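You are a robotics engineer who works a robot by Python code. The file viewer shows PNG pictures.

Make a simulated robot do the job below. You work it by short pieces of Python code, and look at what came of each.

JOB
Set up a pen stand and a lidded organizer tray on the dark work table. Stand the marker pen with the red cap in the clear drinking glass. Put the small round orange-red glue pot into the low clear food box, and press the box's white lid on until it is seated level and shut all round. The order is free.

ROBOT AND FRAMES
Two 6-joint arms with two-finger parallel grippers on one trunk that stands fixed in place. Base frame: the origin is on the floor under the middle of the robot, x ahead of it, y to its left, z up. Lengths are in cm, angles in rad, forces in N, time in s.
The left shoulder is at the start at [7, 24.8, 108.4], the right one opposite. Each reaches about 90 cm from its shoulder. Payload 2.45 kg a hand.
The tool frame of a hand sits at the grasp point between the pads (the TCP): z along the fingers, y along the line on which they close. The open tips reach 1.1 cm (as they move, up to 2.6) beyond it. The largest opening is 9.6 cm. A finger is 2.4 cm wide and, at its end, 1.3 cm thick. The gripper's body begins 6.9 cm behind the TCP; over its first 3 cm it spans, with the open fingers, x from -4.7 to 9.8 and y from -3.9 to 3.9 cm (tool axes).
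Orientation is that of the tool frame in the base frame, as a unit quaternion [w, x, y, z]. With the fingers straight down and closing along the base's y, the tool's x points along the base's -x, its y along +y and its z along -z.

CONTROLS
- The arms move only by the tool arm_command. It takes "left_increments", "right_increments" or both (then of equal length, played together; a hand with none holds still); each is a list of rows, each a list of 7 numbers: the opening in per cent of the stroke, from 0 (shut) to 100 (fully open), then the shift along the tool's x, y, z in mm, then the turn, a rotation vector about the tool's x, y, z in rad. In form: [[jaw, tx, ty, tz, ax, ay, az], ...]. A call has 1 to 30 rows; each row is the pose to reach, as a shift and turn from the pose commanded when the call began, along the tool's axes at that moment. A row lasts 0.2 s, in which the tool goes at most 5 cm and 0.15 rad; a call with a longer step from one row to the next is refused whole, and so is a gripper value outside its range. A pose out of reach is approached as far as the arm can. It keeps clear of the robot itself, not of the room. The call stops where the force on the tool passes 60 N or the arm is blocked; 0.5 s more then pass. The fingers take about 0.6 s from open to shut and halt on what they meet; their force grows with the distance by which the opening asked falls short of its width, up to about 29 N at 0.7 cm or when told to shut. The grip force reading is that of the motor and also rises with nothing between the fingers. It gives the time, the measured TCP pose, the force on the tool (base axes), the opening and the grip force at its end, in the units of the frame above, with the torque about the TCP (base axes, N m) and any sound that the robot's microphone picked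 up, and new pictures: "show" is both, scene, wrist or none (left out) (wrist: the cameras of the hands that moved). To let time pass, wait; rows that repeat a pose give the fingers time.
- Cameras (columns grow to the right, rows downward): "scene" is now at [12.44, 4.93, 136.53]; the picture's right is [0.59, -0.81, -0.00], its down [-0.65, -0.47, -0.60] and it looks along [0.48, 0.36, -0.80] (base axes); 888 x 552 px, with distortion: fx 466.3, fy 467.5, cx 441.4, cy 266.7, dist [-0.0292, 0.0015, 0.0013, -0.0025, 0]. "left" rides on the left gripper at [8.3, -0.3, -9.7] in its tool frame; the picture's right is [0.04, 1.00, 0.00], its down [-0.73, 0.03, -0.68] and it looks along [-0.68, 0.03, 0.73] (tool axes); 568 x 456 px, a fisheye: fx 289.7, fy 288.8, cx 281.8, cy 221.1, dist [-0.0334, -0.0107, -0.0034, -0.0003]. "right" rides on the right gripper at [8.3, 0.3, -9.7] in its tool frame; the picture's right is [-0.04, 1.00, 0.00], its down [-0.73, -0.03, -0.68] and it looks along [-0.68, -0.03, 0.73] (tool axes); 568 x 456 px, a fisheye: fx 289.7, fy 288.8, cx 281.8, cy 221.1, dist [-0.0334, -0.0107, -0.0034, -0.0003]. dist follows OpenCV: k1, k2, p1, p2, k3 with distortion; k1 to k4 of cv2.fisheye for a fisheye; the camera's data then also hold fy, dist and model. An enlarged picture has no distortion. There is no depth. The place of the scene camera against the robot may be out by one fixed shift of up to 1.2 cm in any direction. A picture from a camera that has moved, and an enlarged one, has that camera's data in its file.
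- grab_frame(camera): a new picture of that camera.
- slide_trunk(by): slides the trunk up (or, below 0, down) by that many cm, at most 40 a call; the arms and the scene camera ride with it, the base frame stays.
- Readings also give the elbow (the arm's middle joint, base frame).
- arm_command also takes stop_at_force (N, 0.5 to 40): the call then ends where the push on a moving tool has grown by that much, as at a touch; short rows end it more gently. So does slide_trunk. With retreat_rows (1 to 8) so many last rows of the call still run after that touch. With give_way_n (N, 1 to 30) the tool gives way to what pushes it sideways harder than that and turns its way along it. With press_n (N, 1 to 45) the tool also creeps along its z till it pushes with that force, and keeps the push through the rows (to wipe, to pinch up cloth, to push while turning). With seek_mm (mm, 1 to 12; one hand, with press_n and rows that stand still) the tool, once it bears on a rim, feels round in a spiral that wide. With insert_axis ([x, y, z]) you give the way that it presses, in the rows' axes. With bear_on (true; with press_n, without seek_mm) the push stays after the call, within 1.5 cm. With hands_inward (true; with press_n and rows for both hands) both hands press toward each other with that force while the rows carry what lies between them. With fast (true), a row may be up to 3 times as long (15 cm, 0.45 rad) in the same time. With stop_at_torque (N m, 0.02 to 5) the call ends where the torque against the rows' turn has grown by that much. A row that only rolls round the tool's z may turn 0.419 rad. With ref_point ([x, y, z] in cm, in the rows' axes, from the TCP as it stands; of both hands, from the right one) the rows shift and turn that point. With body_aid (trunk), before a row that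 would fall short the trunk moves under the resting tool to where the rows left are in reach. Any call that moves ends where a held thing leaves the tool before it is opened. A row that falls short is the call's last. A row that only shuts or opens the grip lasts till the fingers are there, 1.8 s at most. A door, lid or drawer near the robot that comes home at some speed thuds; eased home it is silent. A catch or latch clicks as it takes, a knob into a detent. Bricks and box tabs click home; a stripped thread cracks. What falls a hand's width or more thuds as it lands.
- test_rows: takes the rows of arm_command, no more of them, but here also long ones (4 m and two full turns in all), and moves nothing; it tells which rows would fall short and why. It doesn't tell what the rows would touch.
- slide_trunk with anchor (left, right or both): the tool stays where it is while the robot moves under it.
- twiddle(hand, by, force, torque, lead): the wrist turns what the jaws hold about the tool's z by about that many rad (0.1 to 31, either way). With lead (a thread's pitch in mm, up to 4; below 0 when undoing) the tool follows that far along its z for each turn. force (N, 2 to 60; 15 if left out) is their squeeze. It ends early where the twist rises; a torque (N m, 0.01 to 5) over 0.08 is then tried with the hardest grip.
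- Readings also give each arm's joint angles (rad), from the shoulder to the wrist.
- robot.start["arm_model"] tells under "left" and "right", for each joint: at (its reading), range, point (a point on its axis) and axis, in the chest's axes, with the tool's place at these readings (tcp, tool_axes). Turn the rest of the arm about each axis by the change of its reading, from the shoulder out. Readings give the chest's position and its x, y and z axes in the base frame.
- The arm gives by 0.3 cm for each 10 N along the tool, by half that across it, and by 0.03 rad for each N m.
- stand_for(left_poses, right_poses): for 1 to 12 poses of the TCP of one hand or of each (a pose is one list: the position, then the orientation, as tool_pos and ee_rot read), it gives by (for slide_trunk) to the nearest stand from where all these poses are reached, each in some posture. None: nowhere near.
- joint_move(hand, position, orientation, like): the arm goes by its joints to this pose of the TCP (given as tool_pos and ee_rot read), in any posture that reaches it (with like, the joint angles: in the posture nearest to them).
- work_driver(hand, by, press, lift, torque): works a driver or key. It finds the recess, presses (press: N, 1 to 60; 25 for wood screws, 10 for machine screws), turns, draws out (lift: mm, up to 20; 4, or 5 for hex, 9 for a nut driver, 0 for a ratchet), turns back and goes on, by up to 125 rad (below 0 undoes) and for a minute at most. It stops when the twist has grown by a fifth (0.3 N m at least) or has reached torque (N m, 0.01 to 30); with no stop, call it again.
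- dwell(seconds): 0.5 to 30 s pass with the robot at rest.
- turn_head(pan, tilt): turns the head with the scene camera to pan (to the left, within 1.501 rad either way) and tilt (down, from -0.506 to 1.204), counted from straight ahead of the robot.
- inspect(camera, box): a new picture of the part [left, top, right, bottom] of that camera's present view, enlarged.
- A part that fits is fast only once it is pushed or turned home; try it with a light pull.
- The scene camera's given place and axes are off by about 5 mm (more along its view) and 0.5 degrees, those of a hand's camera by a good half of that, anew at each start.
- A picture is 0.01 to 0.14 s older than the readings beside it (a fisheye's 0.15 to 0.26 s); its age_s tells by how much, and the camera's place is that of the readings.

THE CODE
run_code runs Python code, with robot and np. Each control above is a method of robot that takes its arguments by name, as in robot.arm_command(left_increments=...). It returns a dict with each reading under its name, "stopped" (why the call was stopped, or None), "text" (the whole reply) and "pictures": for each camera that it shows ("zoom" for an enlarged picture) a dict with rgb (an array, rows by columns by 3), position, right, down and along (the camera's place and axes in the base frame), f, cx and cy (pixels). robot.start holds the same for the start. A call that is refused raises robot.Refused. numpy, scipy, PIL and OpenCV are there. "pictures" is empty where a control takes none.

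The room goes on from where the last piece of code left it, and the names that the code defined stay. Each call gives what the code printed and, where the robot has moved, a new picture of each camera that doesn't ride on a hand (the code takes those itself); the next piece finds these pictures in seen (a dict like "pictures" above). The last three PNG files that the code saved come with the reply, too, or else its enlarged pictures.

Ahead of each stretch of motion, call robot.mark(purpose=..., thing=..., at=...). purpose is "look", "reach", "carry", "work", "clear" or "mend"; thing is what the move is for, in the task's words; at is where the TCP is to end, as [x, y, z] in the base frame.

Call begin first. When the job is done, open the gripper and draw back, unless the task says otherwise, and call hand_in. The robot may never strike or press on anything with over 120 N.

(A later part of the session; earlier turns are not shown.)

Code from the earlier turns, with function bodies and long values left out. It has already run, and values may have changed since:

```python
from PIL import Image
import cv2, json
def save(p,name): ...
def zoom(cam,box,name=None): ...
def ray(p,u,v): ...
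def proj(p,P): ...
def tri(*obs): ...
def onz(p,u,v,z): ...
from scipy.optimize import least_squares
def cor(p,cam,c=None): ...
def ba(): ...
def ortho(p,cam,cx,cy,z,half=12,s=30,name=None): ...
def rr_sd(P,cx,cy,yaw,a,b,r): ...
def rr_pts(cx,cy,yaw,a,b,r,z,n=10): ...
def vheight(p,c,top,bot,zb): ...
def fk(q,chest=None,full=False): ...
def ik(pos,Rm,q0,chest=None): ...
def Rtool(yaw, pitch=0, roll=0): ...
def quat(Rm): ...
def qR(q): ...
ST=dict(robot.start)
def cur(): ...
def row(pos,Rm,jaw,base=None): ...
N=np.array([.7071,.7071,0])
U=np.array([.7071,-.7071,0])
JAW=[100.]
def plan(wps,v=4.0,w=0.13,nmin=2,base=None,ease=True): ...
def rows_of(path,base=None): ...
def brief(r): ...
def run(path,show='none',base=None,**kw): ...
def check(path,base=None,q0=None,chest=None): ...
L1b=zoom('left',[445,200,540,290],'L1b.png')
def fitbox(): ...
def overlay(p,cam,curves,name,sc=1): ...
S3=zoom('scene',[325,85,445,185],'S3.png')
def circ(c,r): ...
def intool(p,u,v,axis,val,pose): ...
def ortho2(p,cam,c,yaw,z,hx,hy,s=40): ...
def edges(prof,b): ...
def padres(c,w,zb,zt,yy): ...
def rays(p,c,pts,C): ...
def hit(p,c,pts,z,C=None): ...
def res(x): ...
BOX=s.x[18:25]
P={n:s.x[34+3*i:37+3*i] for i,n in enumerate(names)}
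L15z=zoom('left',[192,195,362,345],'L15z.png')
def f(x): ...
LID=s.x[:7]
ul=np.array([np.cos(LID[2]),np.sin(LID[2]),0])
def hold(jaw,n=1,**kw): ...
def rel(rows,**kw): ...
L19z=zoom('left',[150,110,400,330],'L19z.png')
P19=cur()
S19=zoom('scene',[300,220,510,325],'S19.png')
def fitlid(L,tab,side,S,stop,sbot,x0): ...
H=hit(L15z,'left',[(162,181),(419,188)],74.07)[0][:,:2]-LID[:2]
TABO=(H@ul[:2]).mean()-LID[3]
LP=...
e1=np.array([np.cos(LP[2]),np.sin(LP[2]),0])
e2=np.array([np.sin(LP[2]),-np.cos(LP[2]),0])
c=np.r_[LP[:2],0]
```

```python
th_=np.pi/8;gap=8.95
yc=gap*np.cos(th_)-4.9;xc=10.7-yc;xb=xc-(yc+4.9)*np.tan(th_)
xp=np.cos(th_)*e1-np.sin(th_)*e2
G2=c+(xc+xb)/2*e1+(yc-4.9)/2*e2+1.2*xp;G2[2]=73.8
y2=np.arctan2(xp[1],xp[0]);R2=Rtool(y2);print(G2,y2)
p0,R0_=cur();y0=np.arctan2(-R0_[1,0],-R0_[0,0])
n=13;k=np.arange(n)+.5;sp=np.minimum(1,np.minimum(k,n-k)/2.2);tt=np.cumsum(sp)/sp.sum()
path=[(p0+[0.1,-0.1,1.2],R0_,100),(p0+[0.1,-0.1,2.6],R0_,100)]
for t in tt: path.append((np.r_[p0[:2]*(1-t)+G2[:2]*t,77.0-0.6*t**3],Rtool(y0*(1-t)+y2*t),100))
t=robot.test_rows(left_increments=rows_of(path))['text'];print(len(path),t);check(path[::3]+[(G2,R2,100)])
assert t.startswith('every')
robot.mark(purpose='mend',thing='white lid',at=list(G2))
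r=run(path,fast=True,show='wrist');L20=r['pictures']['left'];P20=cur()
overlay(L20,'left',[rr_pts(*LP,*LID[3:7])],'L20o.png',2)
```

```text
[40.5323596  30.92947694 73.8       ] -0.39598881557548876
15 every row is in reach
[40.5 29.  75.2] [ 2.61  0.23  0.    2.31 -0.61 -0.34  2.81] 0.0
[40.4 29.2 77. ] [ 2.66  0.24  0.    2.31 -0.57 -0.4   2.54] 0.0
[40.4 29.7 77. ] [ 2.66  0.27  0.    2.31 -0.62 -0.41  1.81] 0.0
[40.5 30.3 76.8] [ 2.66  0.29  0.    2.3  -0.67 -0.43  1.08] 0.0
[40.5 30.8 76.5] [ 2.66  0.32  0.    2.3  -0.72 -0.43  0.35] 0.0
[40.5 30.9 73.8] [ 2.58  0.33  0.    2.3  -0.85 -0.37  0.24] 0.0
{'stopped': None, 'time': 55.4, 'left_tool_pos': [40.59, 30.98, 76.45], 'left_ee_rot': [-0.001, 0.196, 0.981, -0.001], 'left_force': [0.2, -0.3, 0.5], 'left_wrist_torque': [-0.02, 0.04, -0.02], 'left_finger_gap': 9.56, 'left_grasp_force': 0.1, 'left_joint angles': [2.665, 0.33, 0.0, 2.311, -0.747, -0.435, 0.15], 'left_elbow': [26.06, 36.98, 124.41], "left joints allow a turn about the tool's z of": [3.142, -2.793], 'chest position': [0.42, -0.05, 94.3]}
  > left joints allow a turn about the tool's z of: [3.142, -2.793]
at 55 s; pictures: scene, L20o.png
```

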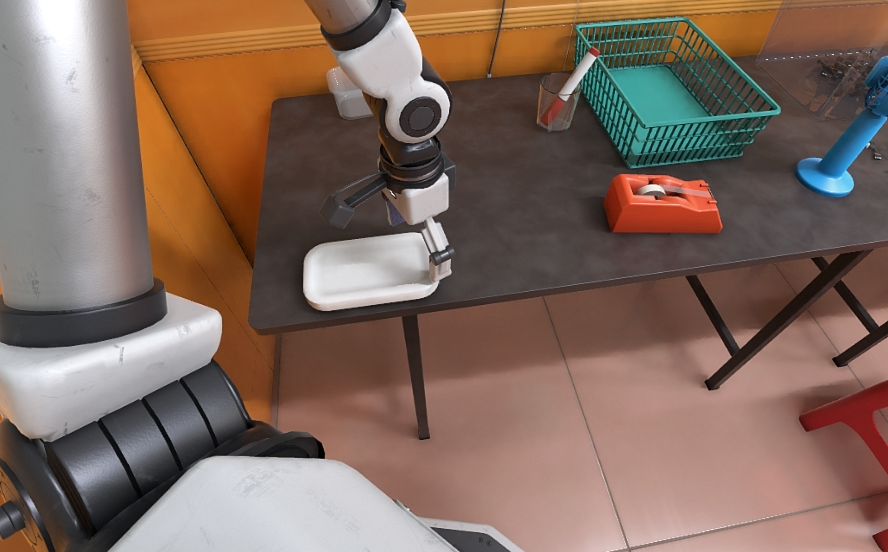

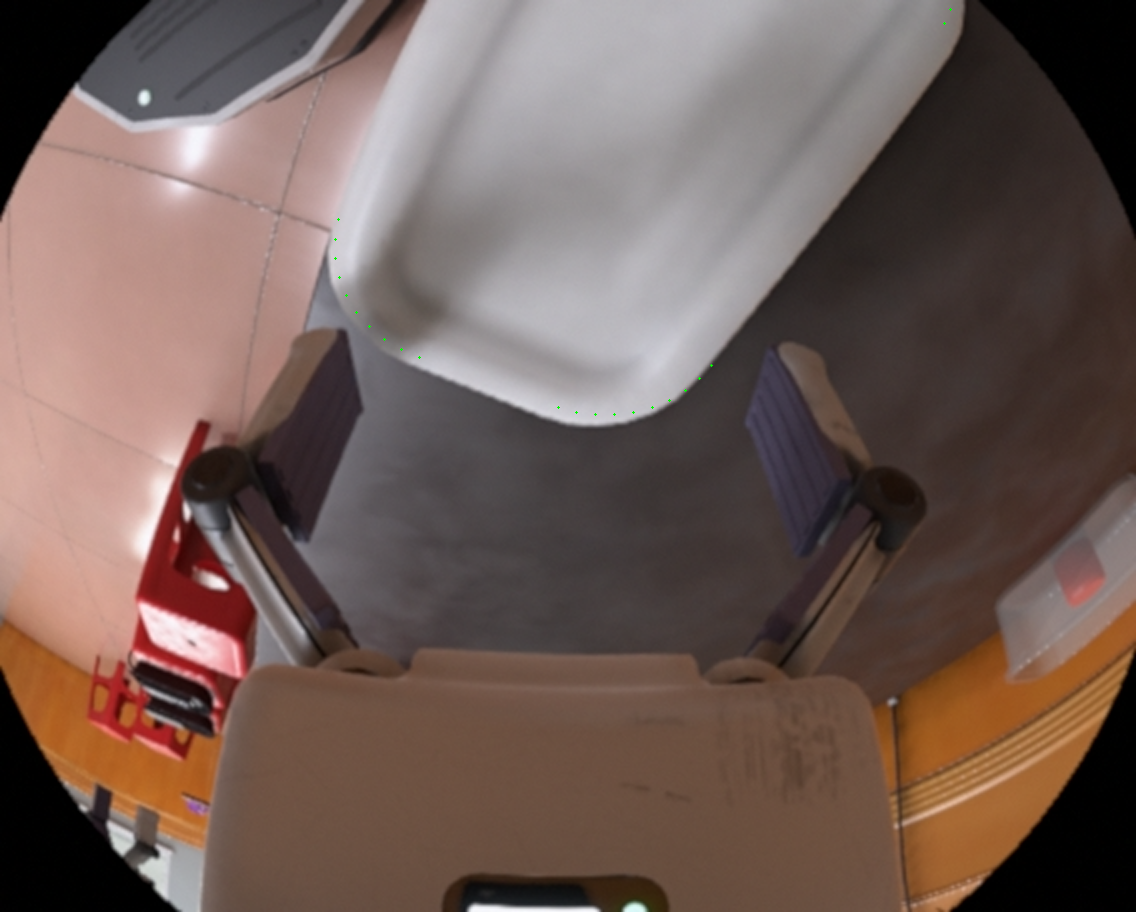

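```python
from scipy.ndimage import map_coordinates
def rr_dense(g,z,step=0.25):
    Pp=rr_pts(*g,z,n=7);Pp=np.vstack([Pp,Pp[:1]]);s_=np.r_[0,np.cumsum(np.linalg.norm(np.diff(Pp,axis=0),axis=1))]
    t=np.arange(0,s_[-1],step);Q=np.stack([np.interp(t,s_,Pp[:,i]) for i in range(3)],1)
    T=np.roll(Q,-1,0)-np.roll(Q,1,0);Nn=np.stack([T[:,1],-T[:,0],0*T[:,0]],1);return Q,Nn/np.linalg.norm(Nn,axis=1)[:,None]
def lid_edges(p,cam,g,z,rng=0.6,mask=None,thr=8):
    Q,Nn=rr_dense(g,z);q=cor(p,cam);im=p['rgb'][...,2].astype(float);ts=np.arange(-rng,rng,0.02);out=[]
    H,W=im.shape
    for X,n_ in zip(Q,Nn):
        uv=proj(q,X+ts[:,None]*n_)
        if uv.min()<2 or uv[:,0].max()>W-3 or uv[:,1].max()>H-3: continue
        if p.get('model')=='fisheye' and np.hypot(uv[:,0]-p['cx'],uv[:,1]-p['cy']).max()>292: continue
        if mask is not None and not mask(*uv[len(ts)//2]): continue
        pr=map_coordinates(im,[uv[:,1],uv[:,0]],order=1);gd=np.convolve(np.gradient(pr),np.ones(5),'same');i=np.argmin(gd)
        if gd[i]<-thr: out.append(uv[i])
    return np.array(out)
def fit_outline(p,cam,uv,x0,zfix=None):
    q=cor(p,cam);D=np.array([ray(q,u,v)[1] for u,v in uv]);o=q['position']
    def f(x):
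        z=x[3] if zfix is None else zfix
        return rr_sd(o+D*((z-o[2])/D[:,2])[:,None],*x[:3],*LID[3:6])
    s=least_squares(f,x0,loss='cauchy',f_scale=0.04);print(s.x.round(3),len(uv),np.median(np.abs(s.fun)).round(3),(np.abs(s.fun)<.08).mean().round(2));return s.x
uv=lid_edges(L20,'left',np.r_[LP,LID[3:6]],74.1)
LP2=fit_outline(L20,'left',uv,np.r_[LP,74.1])
overlay(L20,'left',[rr_dense(np.r_[LP2[:3],LID[3:6]],LP2[3])[0]],'L20o.png',2)
e1=np.array([np.cos(LP2[2]),np.sin(LP2[2]),0]);e2=np.array([np.sin(LP2[2]),-np.cos(LP2[2]),0]);c=np.r_[LP2[:2],0]
xp=np.cos(th_)*e1-np.sin(th_)*e2
G2=c+(xc+xb)/2*e1+(yc-4.9)/2*e2+1.2*xp;G2[2]=73.85
y2=np.arctan2(xp[1],xp[0]);R2=Rtool(y2);print(G2,y2)
```

```text
[35.299 34.732 -0.849 74.163] 115 0.012 0.91
[40.66134811 30.48905422 73.85      ] -0.4567048438132684
at 55 s; pictures: L20o.png
```

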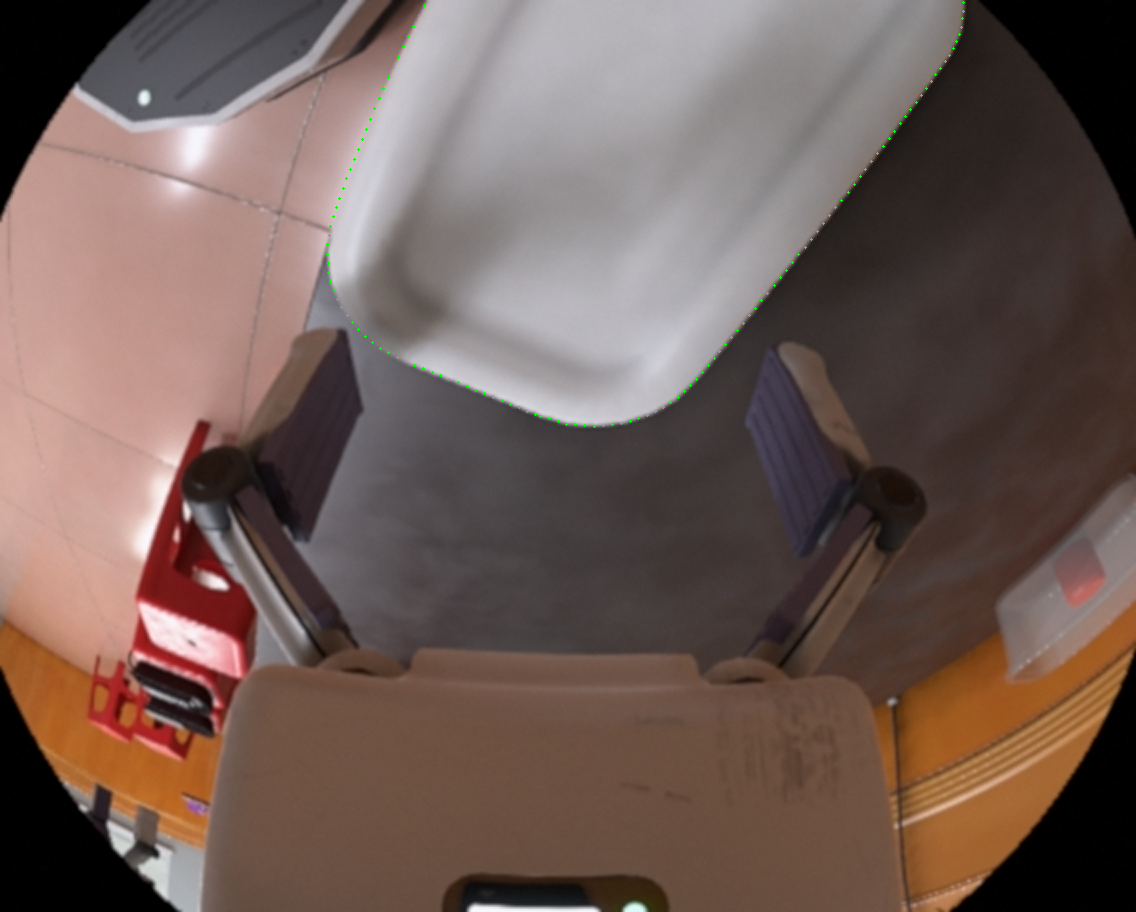

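```python
L20=robot.grab_frame(camera='left')['pictures']['left']
uv=lid_edges(L20,'left',np.r_[LP,LID[3:6]],74.1)
LP2=fit_outline(L20,'left',uv,np.r_[LP,74.1])
S20=zoom('scene',[300,220,510,325])
overlay(S20,'scene',[rr_pts(LP[0]+.352,*LP[1:],*LID[3:7])],'S20.png')
```

```text
[35.309 34.73  -0.849 74.15 ] 115 0.011 0.9
at 55 s; pictures: S20.png
```

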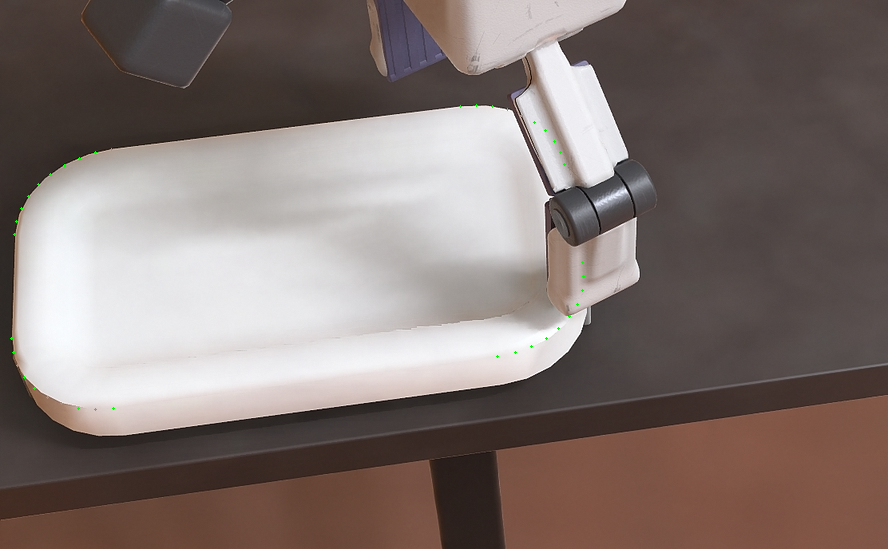

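```python
pts=[P20[0]+P20[1]@np.array([x,y,1.1]) for x in(-1.2,1.2) for y in(4.8,-4.8,-6.1)]+[cor(L20,'left')['position']]
im=S20['rgb'].copy()
for u,v in proj(cor(S20,'scene'),np.array(pts)+[.352,0,0]): cv2.circle(im,(int(u),int(v)),3,(0,255,0),-1)
Image.fromarray(im).save('S20.png')
print({k:v for k,v in L20.items() if k!='rgb'},P20[1].T@(L20['position']-P20[0]),P20[1].T@L20['along'],P20[1].T@L20['right'])
im,a,b=ortho2(L20,'left',LP[:2],LP[2],74.1,11,7,40)
for X in rr_dense(np.r_[0,0,0,LID[3:6]],0)[0]: cv2.circle(im,(int((X[0]+11)*40),int((7-X[1])*40)),1,(0,255,0),-1)
Image.fromarray(im).save('o.png')
L20z=zoom('left',[170,60,400,220]);overlay(L20z,'left',[rr_dense(np.r_[LP,LID[3:6]],74.1)[0]],'L20z.png')
```

```text
{'position': array([32.71, 33.83, 86.23]), 'right': array([ 0.3441,  0.9389, -0.0038]), 'down': array([ 0.6897, -0.25  ,  0.6796]), 'along': array([ 0.6372, -0.2365, -0.7336]), 'f': 289.7, 'cx': 281.8, 'cy': 221.1, 'fy': 288.8, 'dist': array([-0.0334, -0.0107, -0.0034, -0.0003]), 'model': 'fisheye', 'age_s': 0.222} [ 8.3854878  -0.41970592 -9.76589685] [-0.68030657  0.02822717  0.73246928] [0.04308874 0.9990463  0.00151768]
at 55 s; pictures: S20.png, o.png, L20z.png
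```

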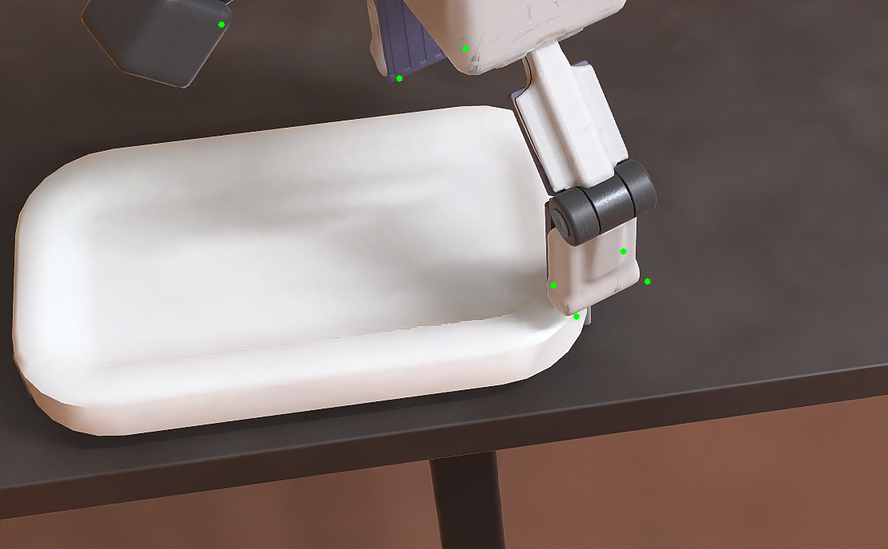

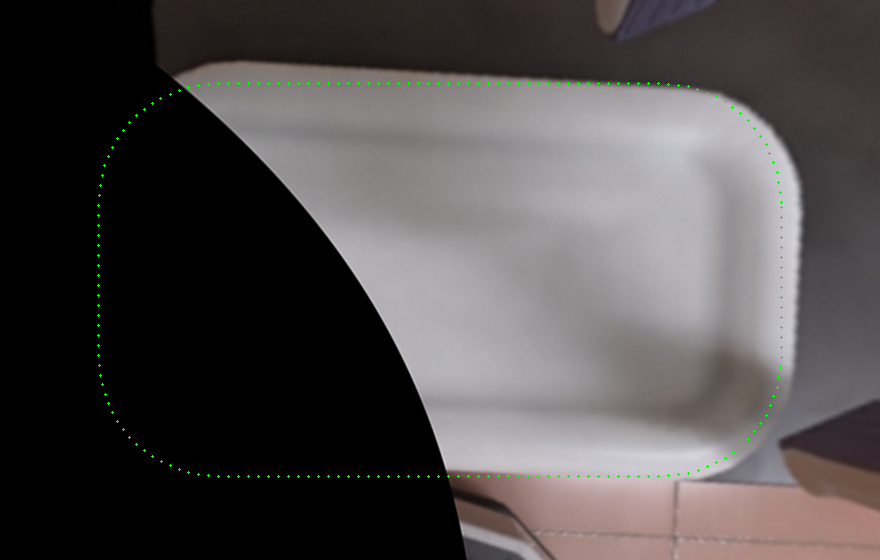

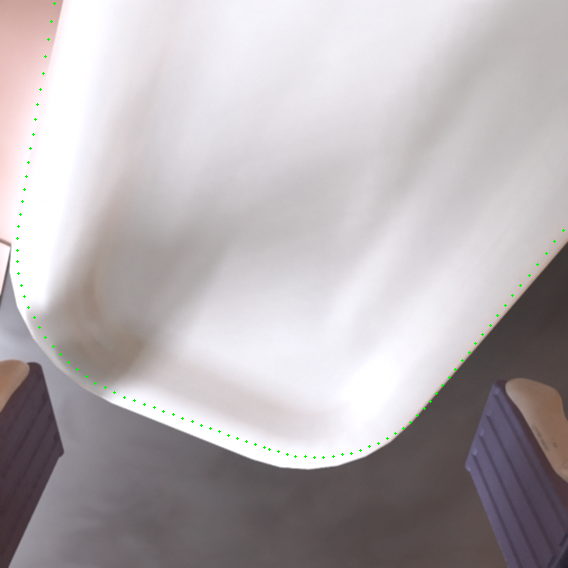

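```python
print('clip',proj(cor(L20,'left'),P['clip'])*2,'seen 892,702')
o,d_=ray(cor(L20,'left'),446,351);e=P['clip']-o;print(np.arctan2(d_[1],d_[0]),np.arctan2(e[1],e[0]),d_[2],e[2]/np.linalg.norm(e))
Sn=robot.grab_frame(camera='scene')['pictures']['scene']
def ang(p,c,a,b,z):
    A_=onz(cor(p,c),*a,z);B_=onz(cor(p,c),*b,z);return np.arctan2(*(B_-A_)[[1,0]])
print('tile scene',ang(Sn,'scene',(605,549),(543,298),0),'table edge',ang(Sn,'scene',(300,330),(887,246),72))
print('lid side',ang(S20,'scene',(120,148),(460,105),74.1),ang(S20,'scene',(128,436),(505,385),72.6))
print('wrist side',ang(L20z,'left',(440,388),(567,241),74.1),'tile',ang(L20,'left',(44/2,144/2),(328/2,231/2),0))
overlay(L20,'left',[rr_pts(*BOX),[P['clip']]],'L20o.png',2)
print(fk(ST['left_joint angles'],ST['chest position']),P20)
```

```text
clip [[917.41278968 694.13935503]] seen 892,702
0.22576250631039935 0.27245331665791683 -0.2601145681540247 -0.2556099549961452
tile scene 0.7099452633912309 table edge -0.7865076348569462
lid side -0.7863307527161788 -0.7903108813707198
wrist side 2.2948205580412817 tile 0.7362566282576707
(array([40.17400721, 30.86460588, 76.6087552 ]), array([[-9.24133586e-01,  3.82191942e-01,  2.64055343e-03],
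       [ 3.82199570e-01,  9.24084828e-01, -1.32484278e-03],
       [-2.94637873e-03, -2.13206080e-04, -1.00005138e+00]])) (array([40.59, 30.98, 76.45]), array([[-0.92322581,  0.38425067, -0.00235217],
       [ 0.38425467,  0.92322581, -0.00156878],
       [ 0.00156878, -0.00235217, -0.999996  ]]))
at 55 s; pictures: L20o.png
```

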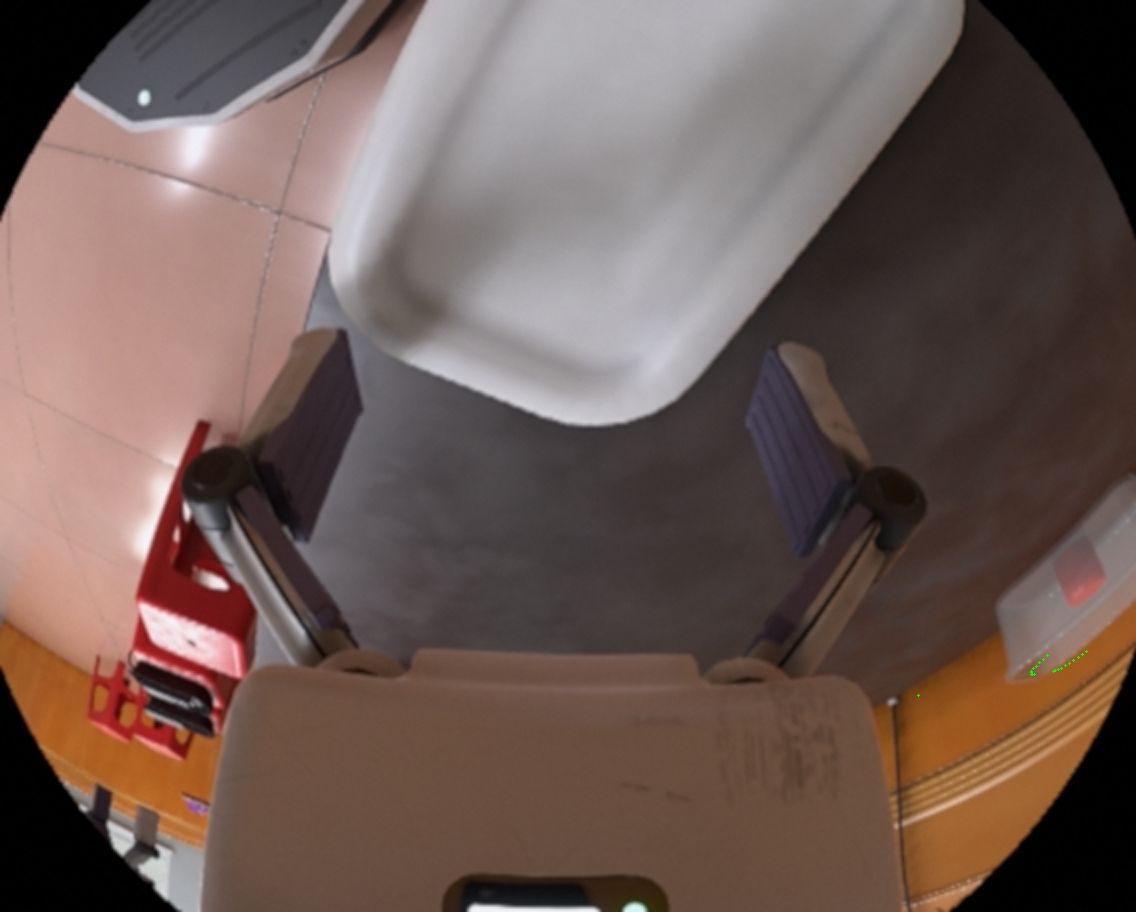

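```python
import time
time.sleep(0.4)
L20=robot.grab_frame(camera='left')['pictures']['left']
uv=lid_edges(L20,'left',np.r_[LP,LID[3:6]],74.1)
LP2=fit_outline(L20,'left',uv,np.r_[LP,74.1]);print(LP)
```

```text
[35.31  34.73  -0.849 74.15 ] 115 0.011 0.9
[34.92207576 34.83885617 -0.7886879 ]
at 55 s; pictures: none, as the robot has not moved
```

```python
e1=np.array([np.cos(LP[2]),np.sin(LP[2]),0]);e2=np.array([np.sin(LP[2]),-np.cos(LP[2]),0]);c=np.r_[LP[:2],0]
xp=np.cos(th_)*e1-np.sin(th_)*e2
G2=c+(xc+xb)/2*e1+(yc-4.9)/2*e2+1.3*xp;G2[2]=73.85
y2=np.arctan2(xp[1],xp[0]);R2=Rtool(y2)
path=plan([(G2,R2,100)],v=0.5,ease=False);path+=path[-1:]
r=run(path,stop_at_force=4,show='wrist');L21=r['pictures']['left'];P21=cur()
uv=lid_edges(L21,'left',np.r_[LP,LID[3:6]],74.1)
LP2=fit_outline(L21,'left',uv,np.r_[LP,74.1]);print(LP)
overlay(L21,'left',[rr_dense(np.r_[LP2[:3],LID[3:6]],LP2[3])[0]],'L21o.png',2)
```

```text
{'stopped': None, 'time': 57.2, 'left_tool_pos': [40.62, 30.77, 73.8], 'left_ee_rot': [0.002, 0.197, 0.98, 0.002], 'left_force': [-0.3, 0.4, 0.5], 'left_wrist_torque': [0.01, -0.01, 0.0], 'left_finger_gap': 9.56, 'left_grasp_force': 0.1, 'left_joint angles': [2.585, 0.319, 0.0, 2.316, -0.876, -0.36, 0.271], 'left_elbow': [28.48, 36.75, 123.03], "left joints allow a turn about the tool's z of": [3.142, -2.618], 'chest position': [0.42, -0.06, 94.3]}
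  > left joints allow a turn about the tool's z of: [3.142, -2.618]
[35.17  34.649 -0.802 74.121] 114 0.013 0.96
[34.92207576 34.83885617 -0.7886879 ]
at 57 s; pictures: scene, L21o.png
```

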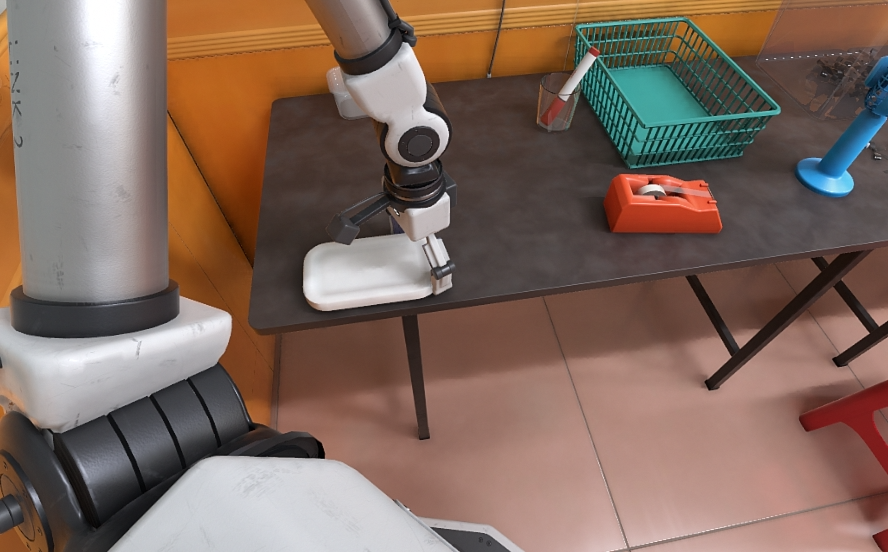

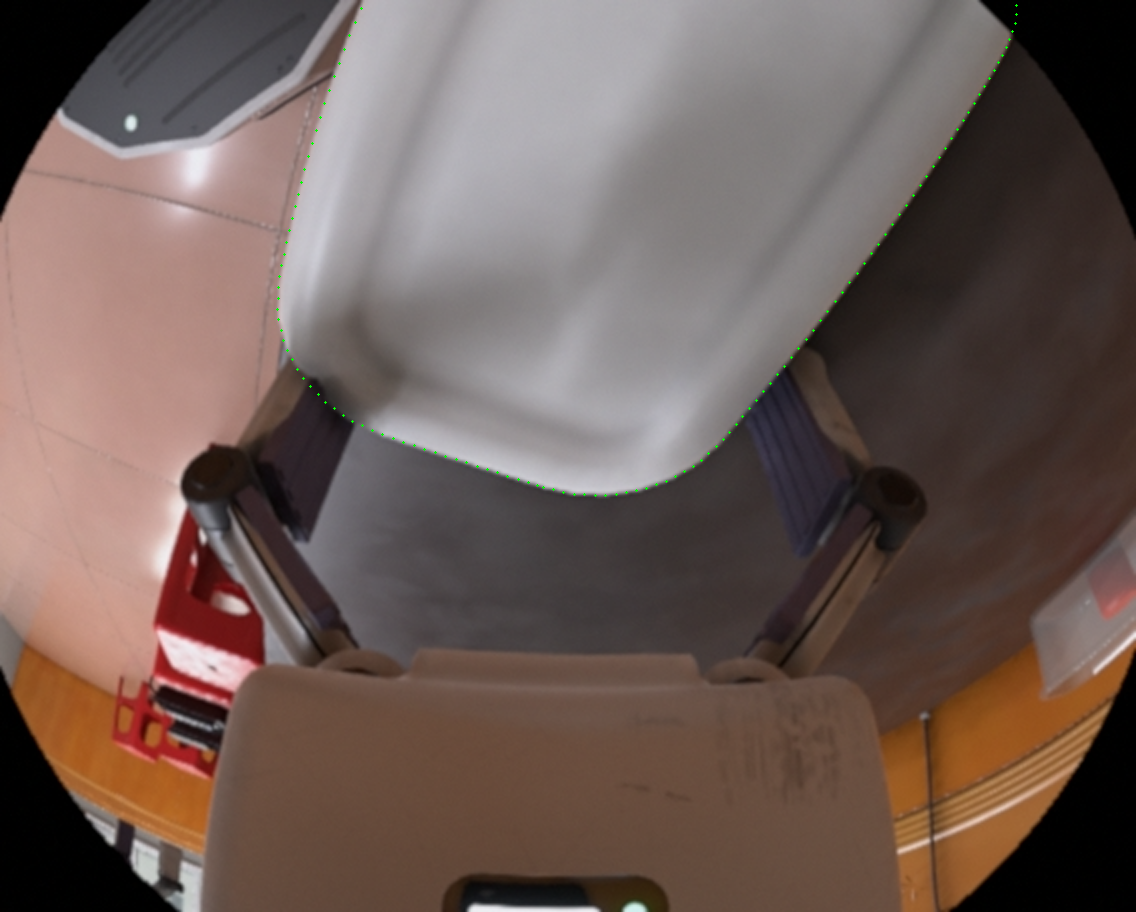

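```python
r=hold(85,2,show='wrist');L22=r['pictures']['left'];P22=cur()
uv=lid_edges(L22,'left',np.r_[LP2[:3],LID[3:6]],74.1)
LP3=fit_outline(L22,'left',uv,LP2)
overlay(L22,'left',[rr_dense(np.r_[LP3[:3],LID[3:6]],LP3[3])[0]],'L22o.png',2)
```

```text
{'stopped': None, 'time': 58.0, 'left_tool_pos': [40.7, 30.82, 73.86], 'left_ee_rot': [0.001, 0.197, 0.98, 0.001], 'left_force': [0.9, -0.9, 2.1], 'left_mean force': [-0.09, -0.31, 1.09], 'left_wrist_torque': [-0.03, 0.02, 0.01], 'left_finger_gap': 8.33, 'left_grasp_force': 3.0, 'left_joint angles': [2.587, 0.319, 0.0, 2.316, -0.862, -0.361, 0.26], 'left_elbow': [28.61, 36.77, 123.02], "left joints allow a turn about the tool's z of": [3.142, -2.618], 'chest position': [0.41, -0.07, 94.31]}
  > left joints allow a turn about the tool's z of: [3.142, -2.618]
[34.604 34.738 -0.77  74.222] 116 0.01 0.95
at 58 s; pictures: scene, L22o.png
```

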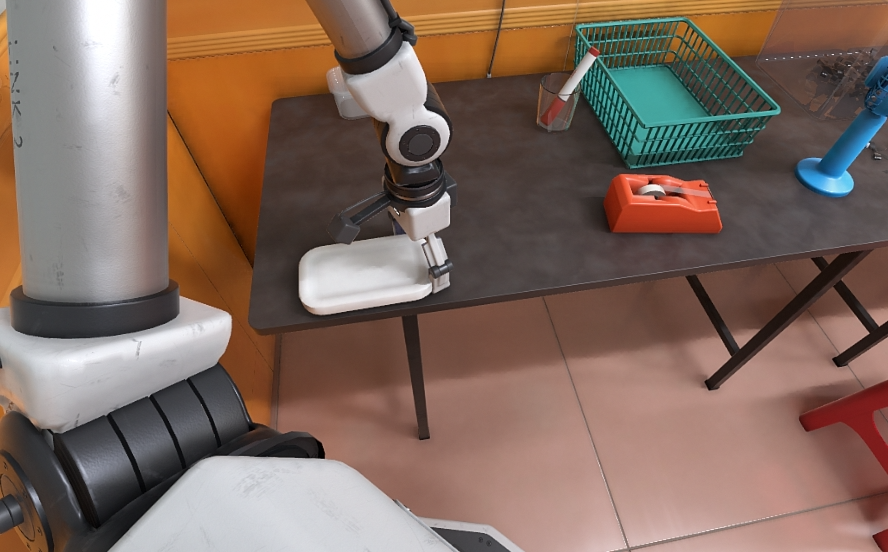

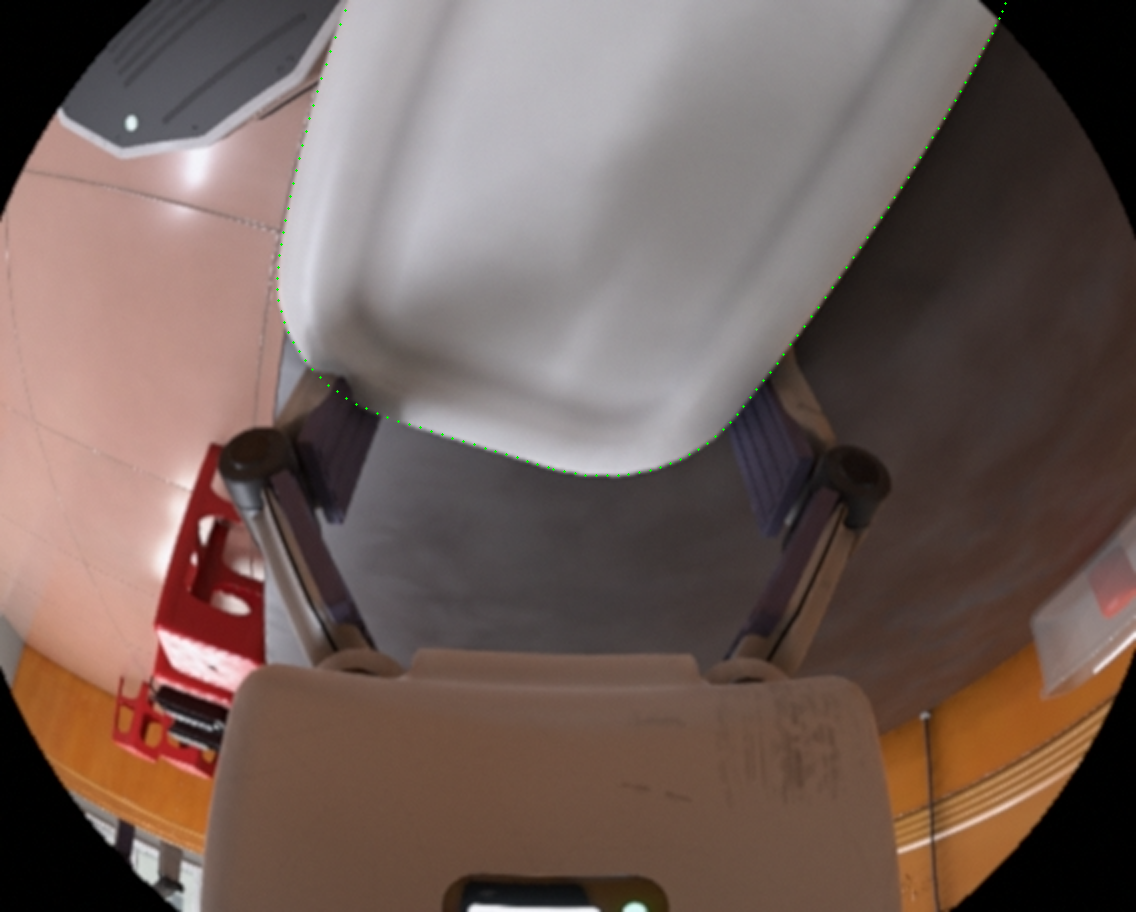

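```python
def inlid(X,L):
    d_=np.array(X)[:2]-L[:2];return np.array([d_@[np.cos(L[2]),np.sin(L[2])],d_@[np.sin(L[2]),-np.cos(L[2])]]).round(2)
for PP,L,g in((P21,LP2,9.56),(P22,LP3,8.33)):
    print([inlid(PP[0]+PP[1]@[x,sy*g/2,0],L) for sy in(1,-1) for x in(1.2,-1.2)])
S22=zoom('scene',[290,215,470,325],'S22.png')
A=zoom('left',[125,140,225,240],'A.png');B=zoom('left',[340,140,440,240],'B.png')
```

```text
[array([ 3.59, -5.14]), array([ 5.79, -6.09]), array([7.36, 3.64]), array([9.56, 2.7 ])]
[array([ 4.47, -4.87]), array([ 6.7 , -5.75]), array([7.51, 2.89]), array([9.74, 2.01])]
at 58 s; pictures: S22.png, A.png, B.png
```

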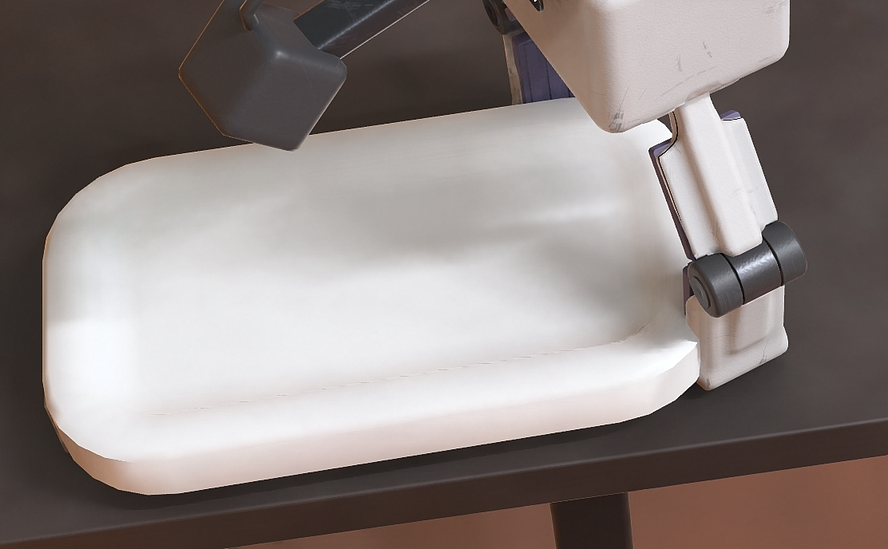

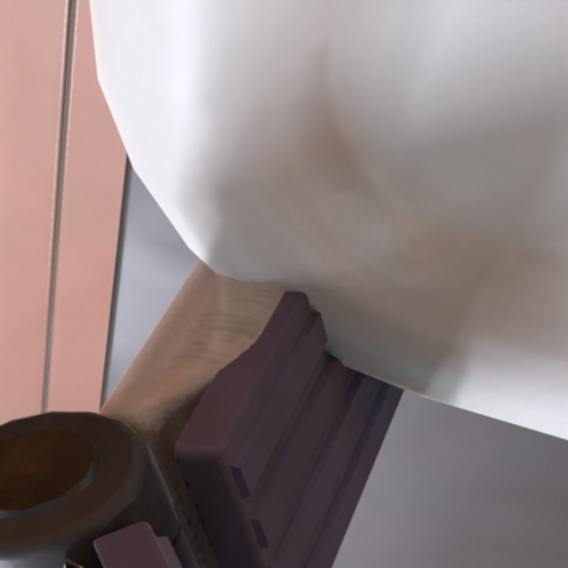

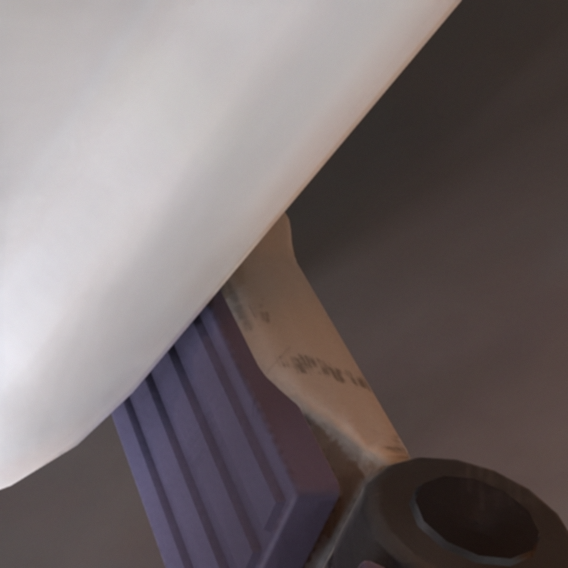

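```python
e1=np.array([np.cos(LP3[2]),np.sin(LP3[2]),0]);e2=np.array([np.sin(LP3[2]),-np.cos(LP3[2]),0]);c=np.r_[LP3[:2],0]
G3=c+9.38*e1;G3[2]=74.65;R3=Rtool(LP3[2])
p0,R0_=cur();JAW[0]=98
path=[(p0,R0_,98)]+plan([(G3,R3,88)],w=0.12)+[(G3,R3,62)]
for a in path: print([inlid(a[0]+a[1]@[1.2,sy*a[2]*.096/2,0],LP3) for sy in(1,-1)])
t=robot.test_rows(left_increments=rows_of(path))['text'];print(len(path),t);check(path[-1:])
assert t.startswith('every')
robot.mark(purpose='mend',thing='white lid',at=list(G3))
r=run(path,show='wrist');L23=r['pictures']['left'];P23=cur()
uv=lid_edges(L23,'left',np.r_[LP3[:3],LID[3:6]],74.1)
LP4=fit_outline(L23,'left',uv,LP3)
print([inlid(P23[0]+P23[1]@[x,sy*r['left_finger_gap']/2,0],LP4) for sy in(1,-1) for x in(1.2,-1.2)])
overlay(L23,'left',[rr_dense(np.r_[LP4[:3],LID[3:6]],LP4[3])[0]],'L23o.png',2)
S23=zoom('scene',[390,225,490,310],'S23.png')
```

```text
[array([ 4.27, -5.37]), array([7.7 , 3.39])]
[array([ 4.5 , -5.32]), array([7.72, 3.46])]
[array([ 5.21, -5.16]), array([7.78, 3.65])]
[array([ 6.23, -4.88]), array([7.89, 3.89])]
[array([ 7.26, -4.56]), array([8.03, 4.09])]
[array([ 7.95, -4.31]), array([8.14, 4.19])]
[array([ 8.18, -4.22]), array([8.18, 4.22])]
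[array([ 8.18, -2.98]), array([8.18, 2.98])]
8 every row is in reach
[41.3 28.2 74.6] [ 2.58  0.18  0.    2.29 -0.49 -0.32 -0.39] 0.0
{'stopped': None, 'time': 60.7, 'left_tool_pos': [41.31, 28.25, 74.53], 'left_ee_rot': [0.002, 0.375, 0.927, 0.0], 'left_force': [0.6, 0.7, 0.5], 'left_wrist_torque': [0.02, -0.01, 0.0], 'left_finger_gap': 5.99, 'left_grasp_force': 0.0, 'left_joint angles': [2.585, 0.182, 0.0, 2.307, -0.534, -0.302, -0.351], 'left_elbow': [29.14, 31.45, 123.7], "left joints allow a turn about the tool's z of": [2.618, -3.316], 'chest position': [0.42, -0.08, 94.3]}
  > left joints allow a turn about the tool's z of: [2.618, -3.316]
[34.354 34.794 -0.763 74.158] 94 0.015 0.98
[array([ 8.37, -3.08]), array([10.77, -3.06]), array([8.33, 2.91]), array([10.73,  2.93])]
at 61 s; pictures: scene, L23o.png, S23.png
```

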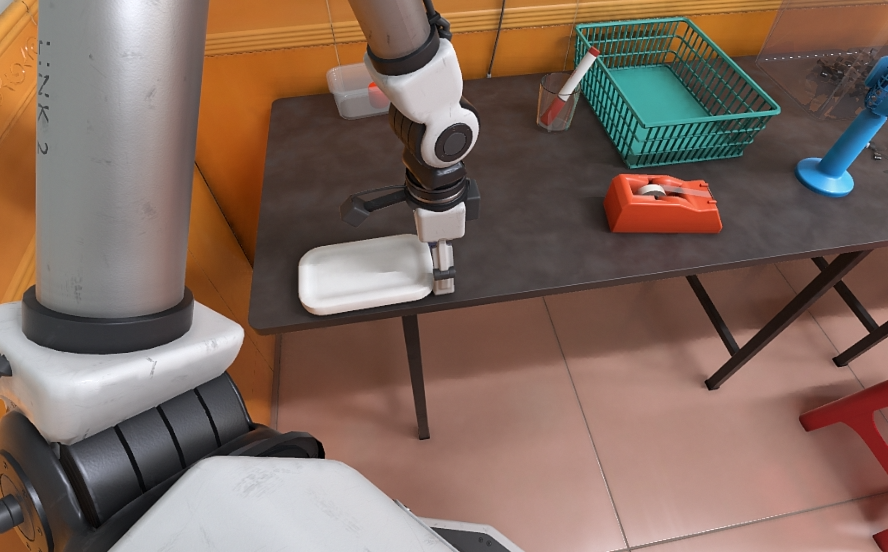

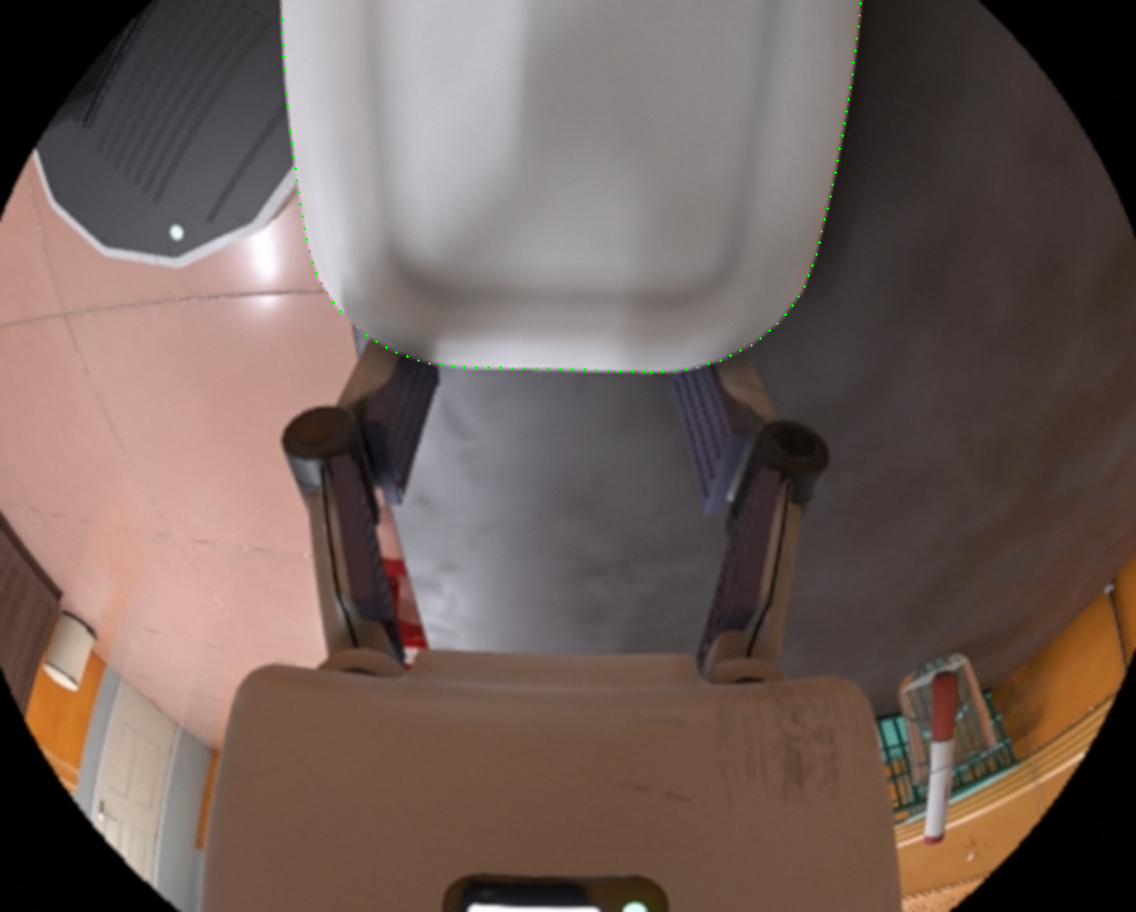

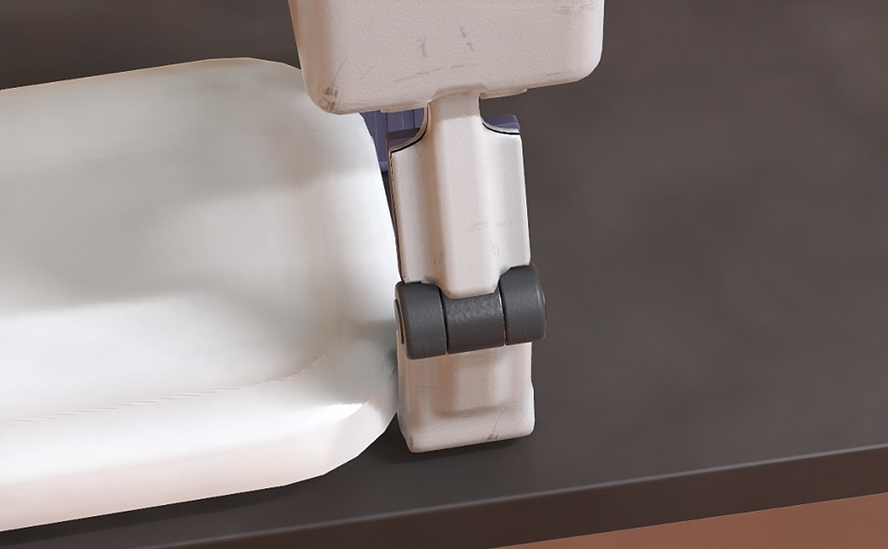

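```python
r=rel([[56,2.5,-0.7,-0.8,0,0,0],[56,2.5,-0.7,-0.8,0,0,0],[40,2.5,-0.7,-0.8,0,0,0],[40,2.5,-0.7,-0.8,0,0,0]],show='wrist');L24=r['pictures']['left'];P24=cur()
uv=lid_edges(L24,'left',np.r_[LP4[:3],LID[3:6]],74.1)
LP5=fit_outline(L24,'left',uv,LP4)
print([inlid(P24[0]+P24[1]@[x,sy*r['left_finger_gap']/2,0],LP5) for sy in(1,-1) for x in(1.2,-1.2)])
overlay(L24,'left',[rr_dense(np.r_[LP5[:3],LID[3:6]],LP5[3])[0]],'L24o.png',2)
S24=zoom('scene',[390,225,490,310],'S24.png')
```

```text
{'stopped': None, 'time': 62.0, 'left_tool_pos': [40.94, 28.27, 74.64], 'left_ee_rot': [0.002, 0.375, 0.927, -0.001], 'left_force': [1.2, -0.1, 2.0], 'left_mean force': [-0.06, 0.24, 1.21], 'left_wrist_torque': [-0.01, -0.04, 0.0], 'left_finger_gap': 5.0, 'left_grasp_force': 29.8, 'left_joint angles': [2.594, 0.187, 0.0, 2.313, -0.541, -0.307, -0.346], 'left_elbow': [29.0, 31.73, 124.21], "left joints allow a turn about the tool's z of": [2.618, -3.316], 'chest position': [0.42, -0.08, 94.31]}
  > left joints allow a turn about the tool's z of: [2.618, -3.316]
[34.451 34.609 -0.77  74.191] 92 0.015 0.9
[array([ 7.87, -2.47]), array([10.27, -2.47]), array([7.87, 2.53]), array([10.27,  2.53])]
at 62 s; pictures: scene, L24o.png, S24.png
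```

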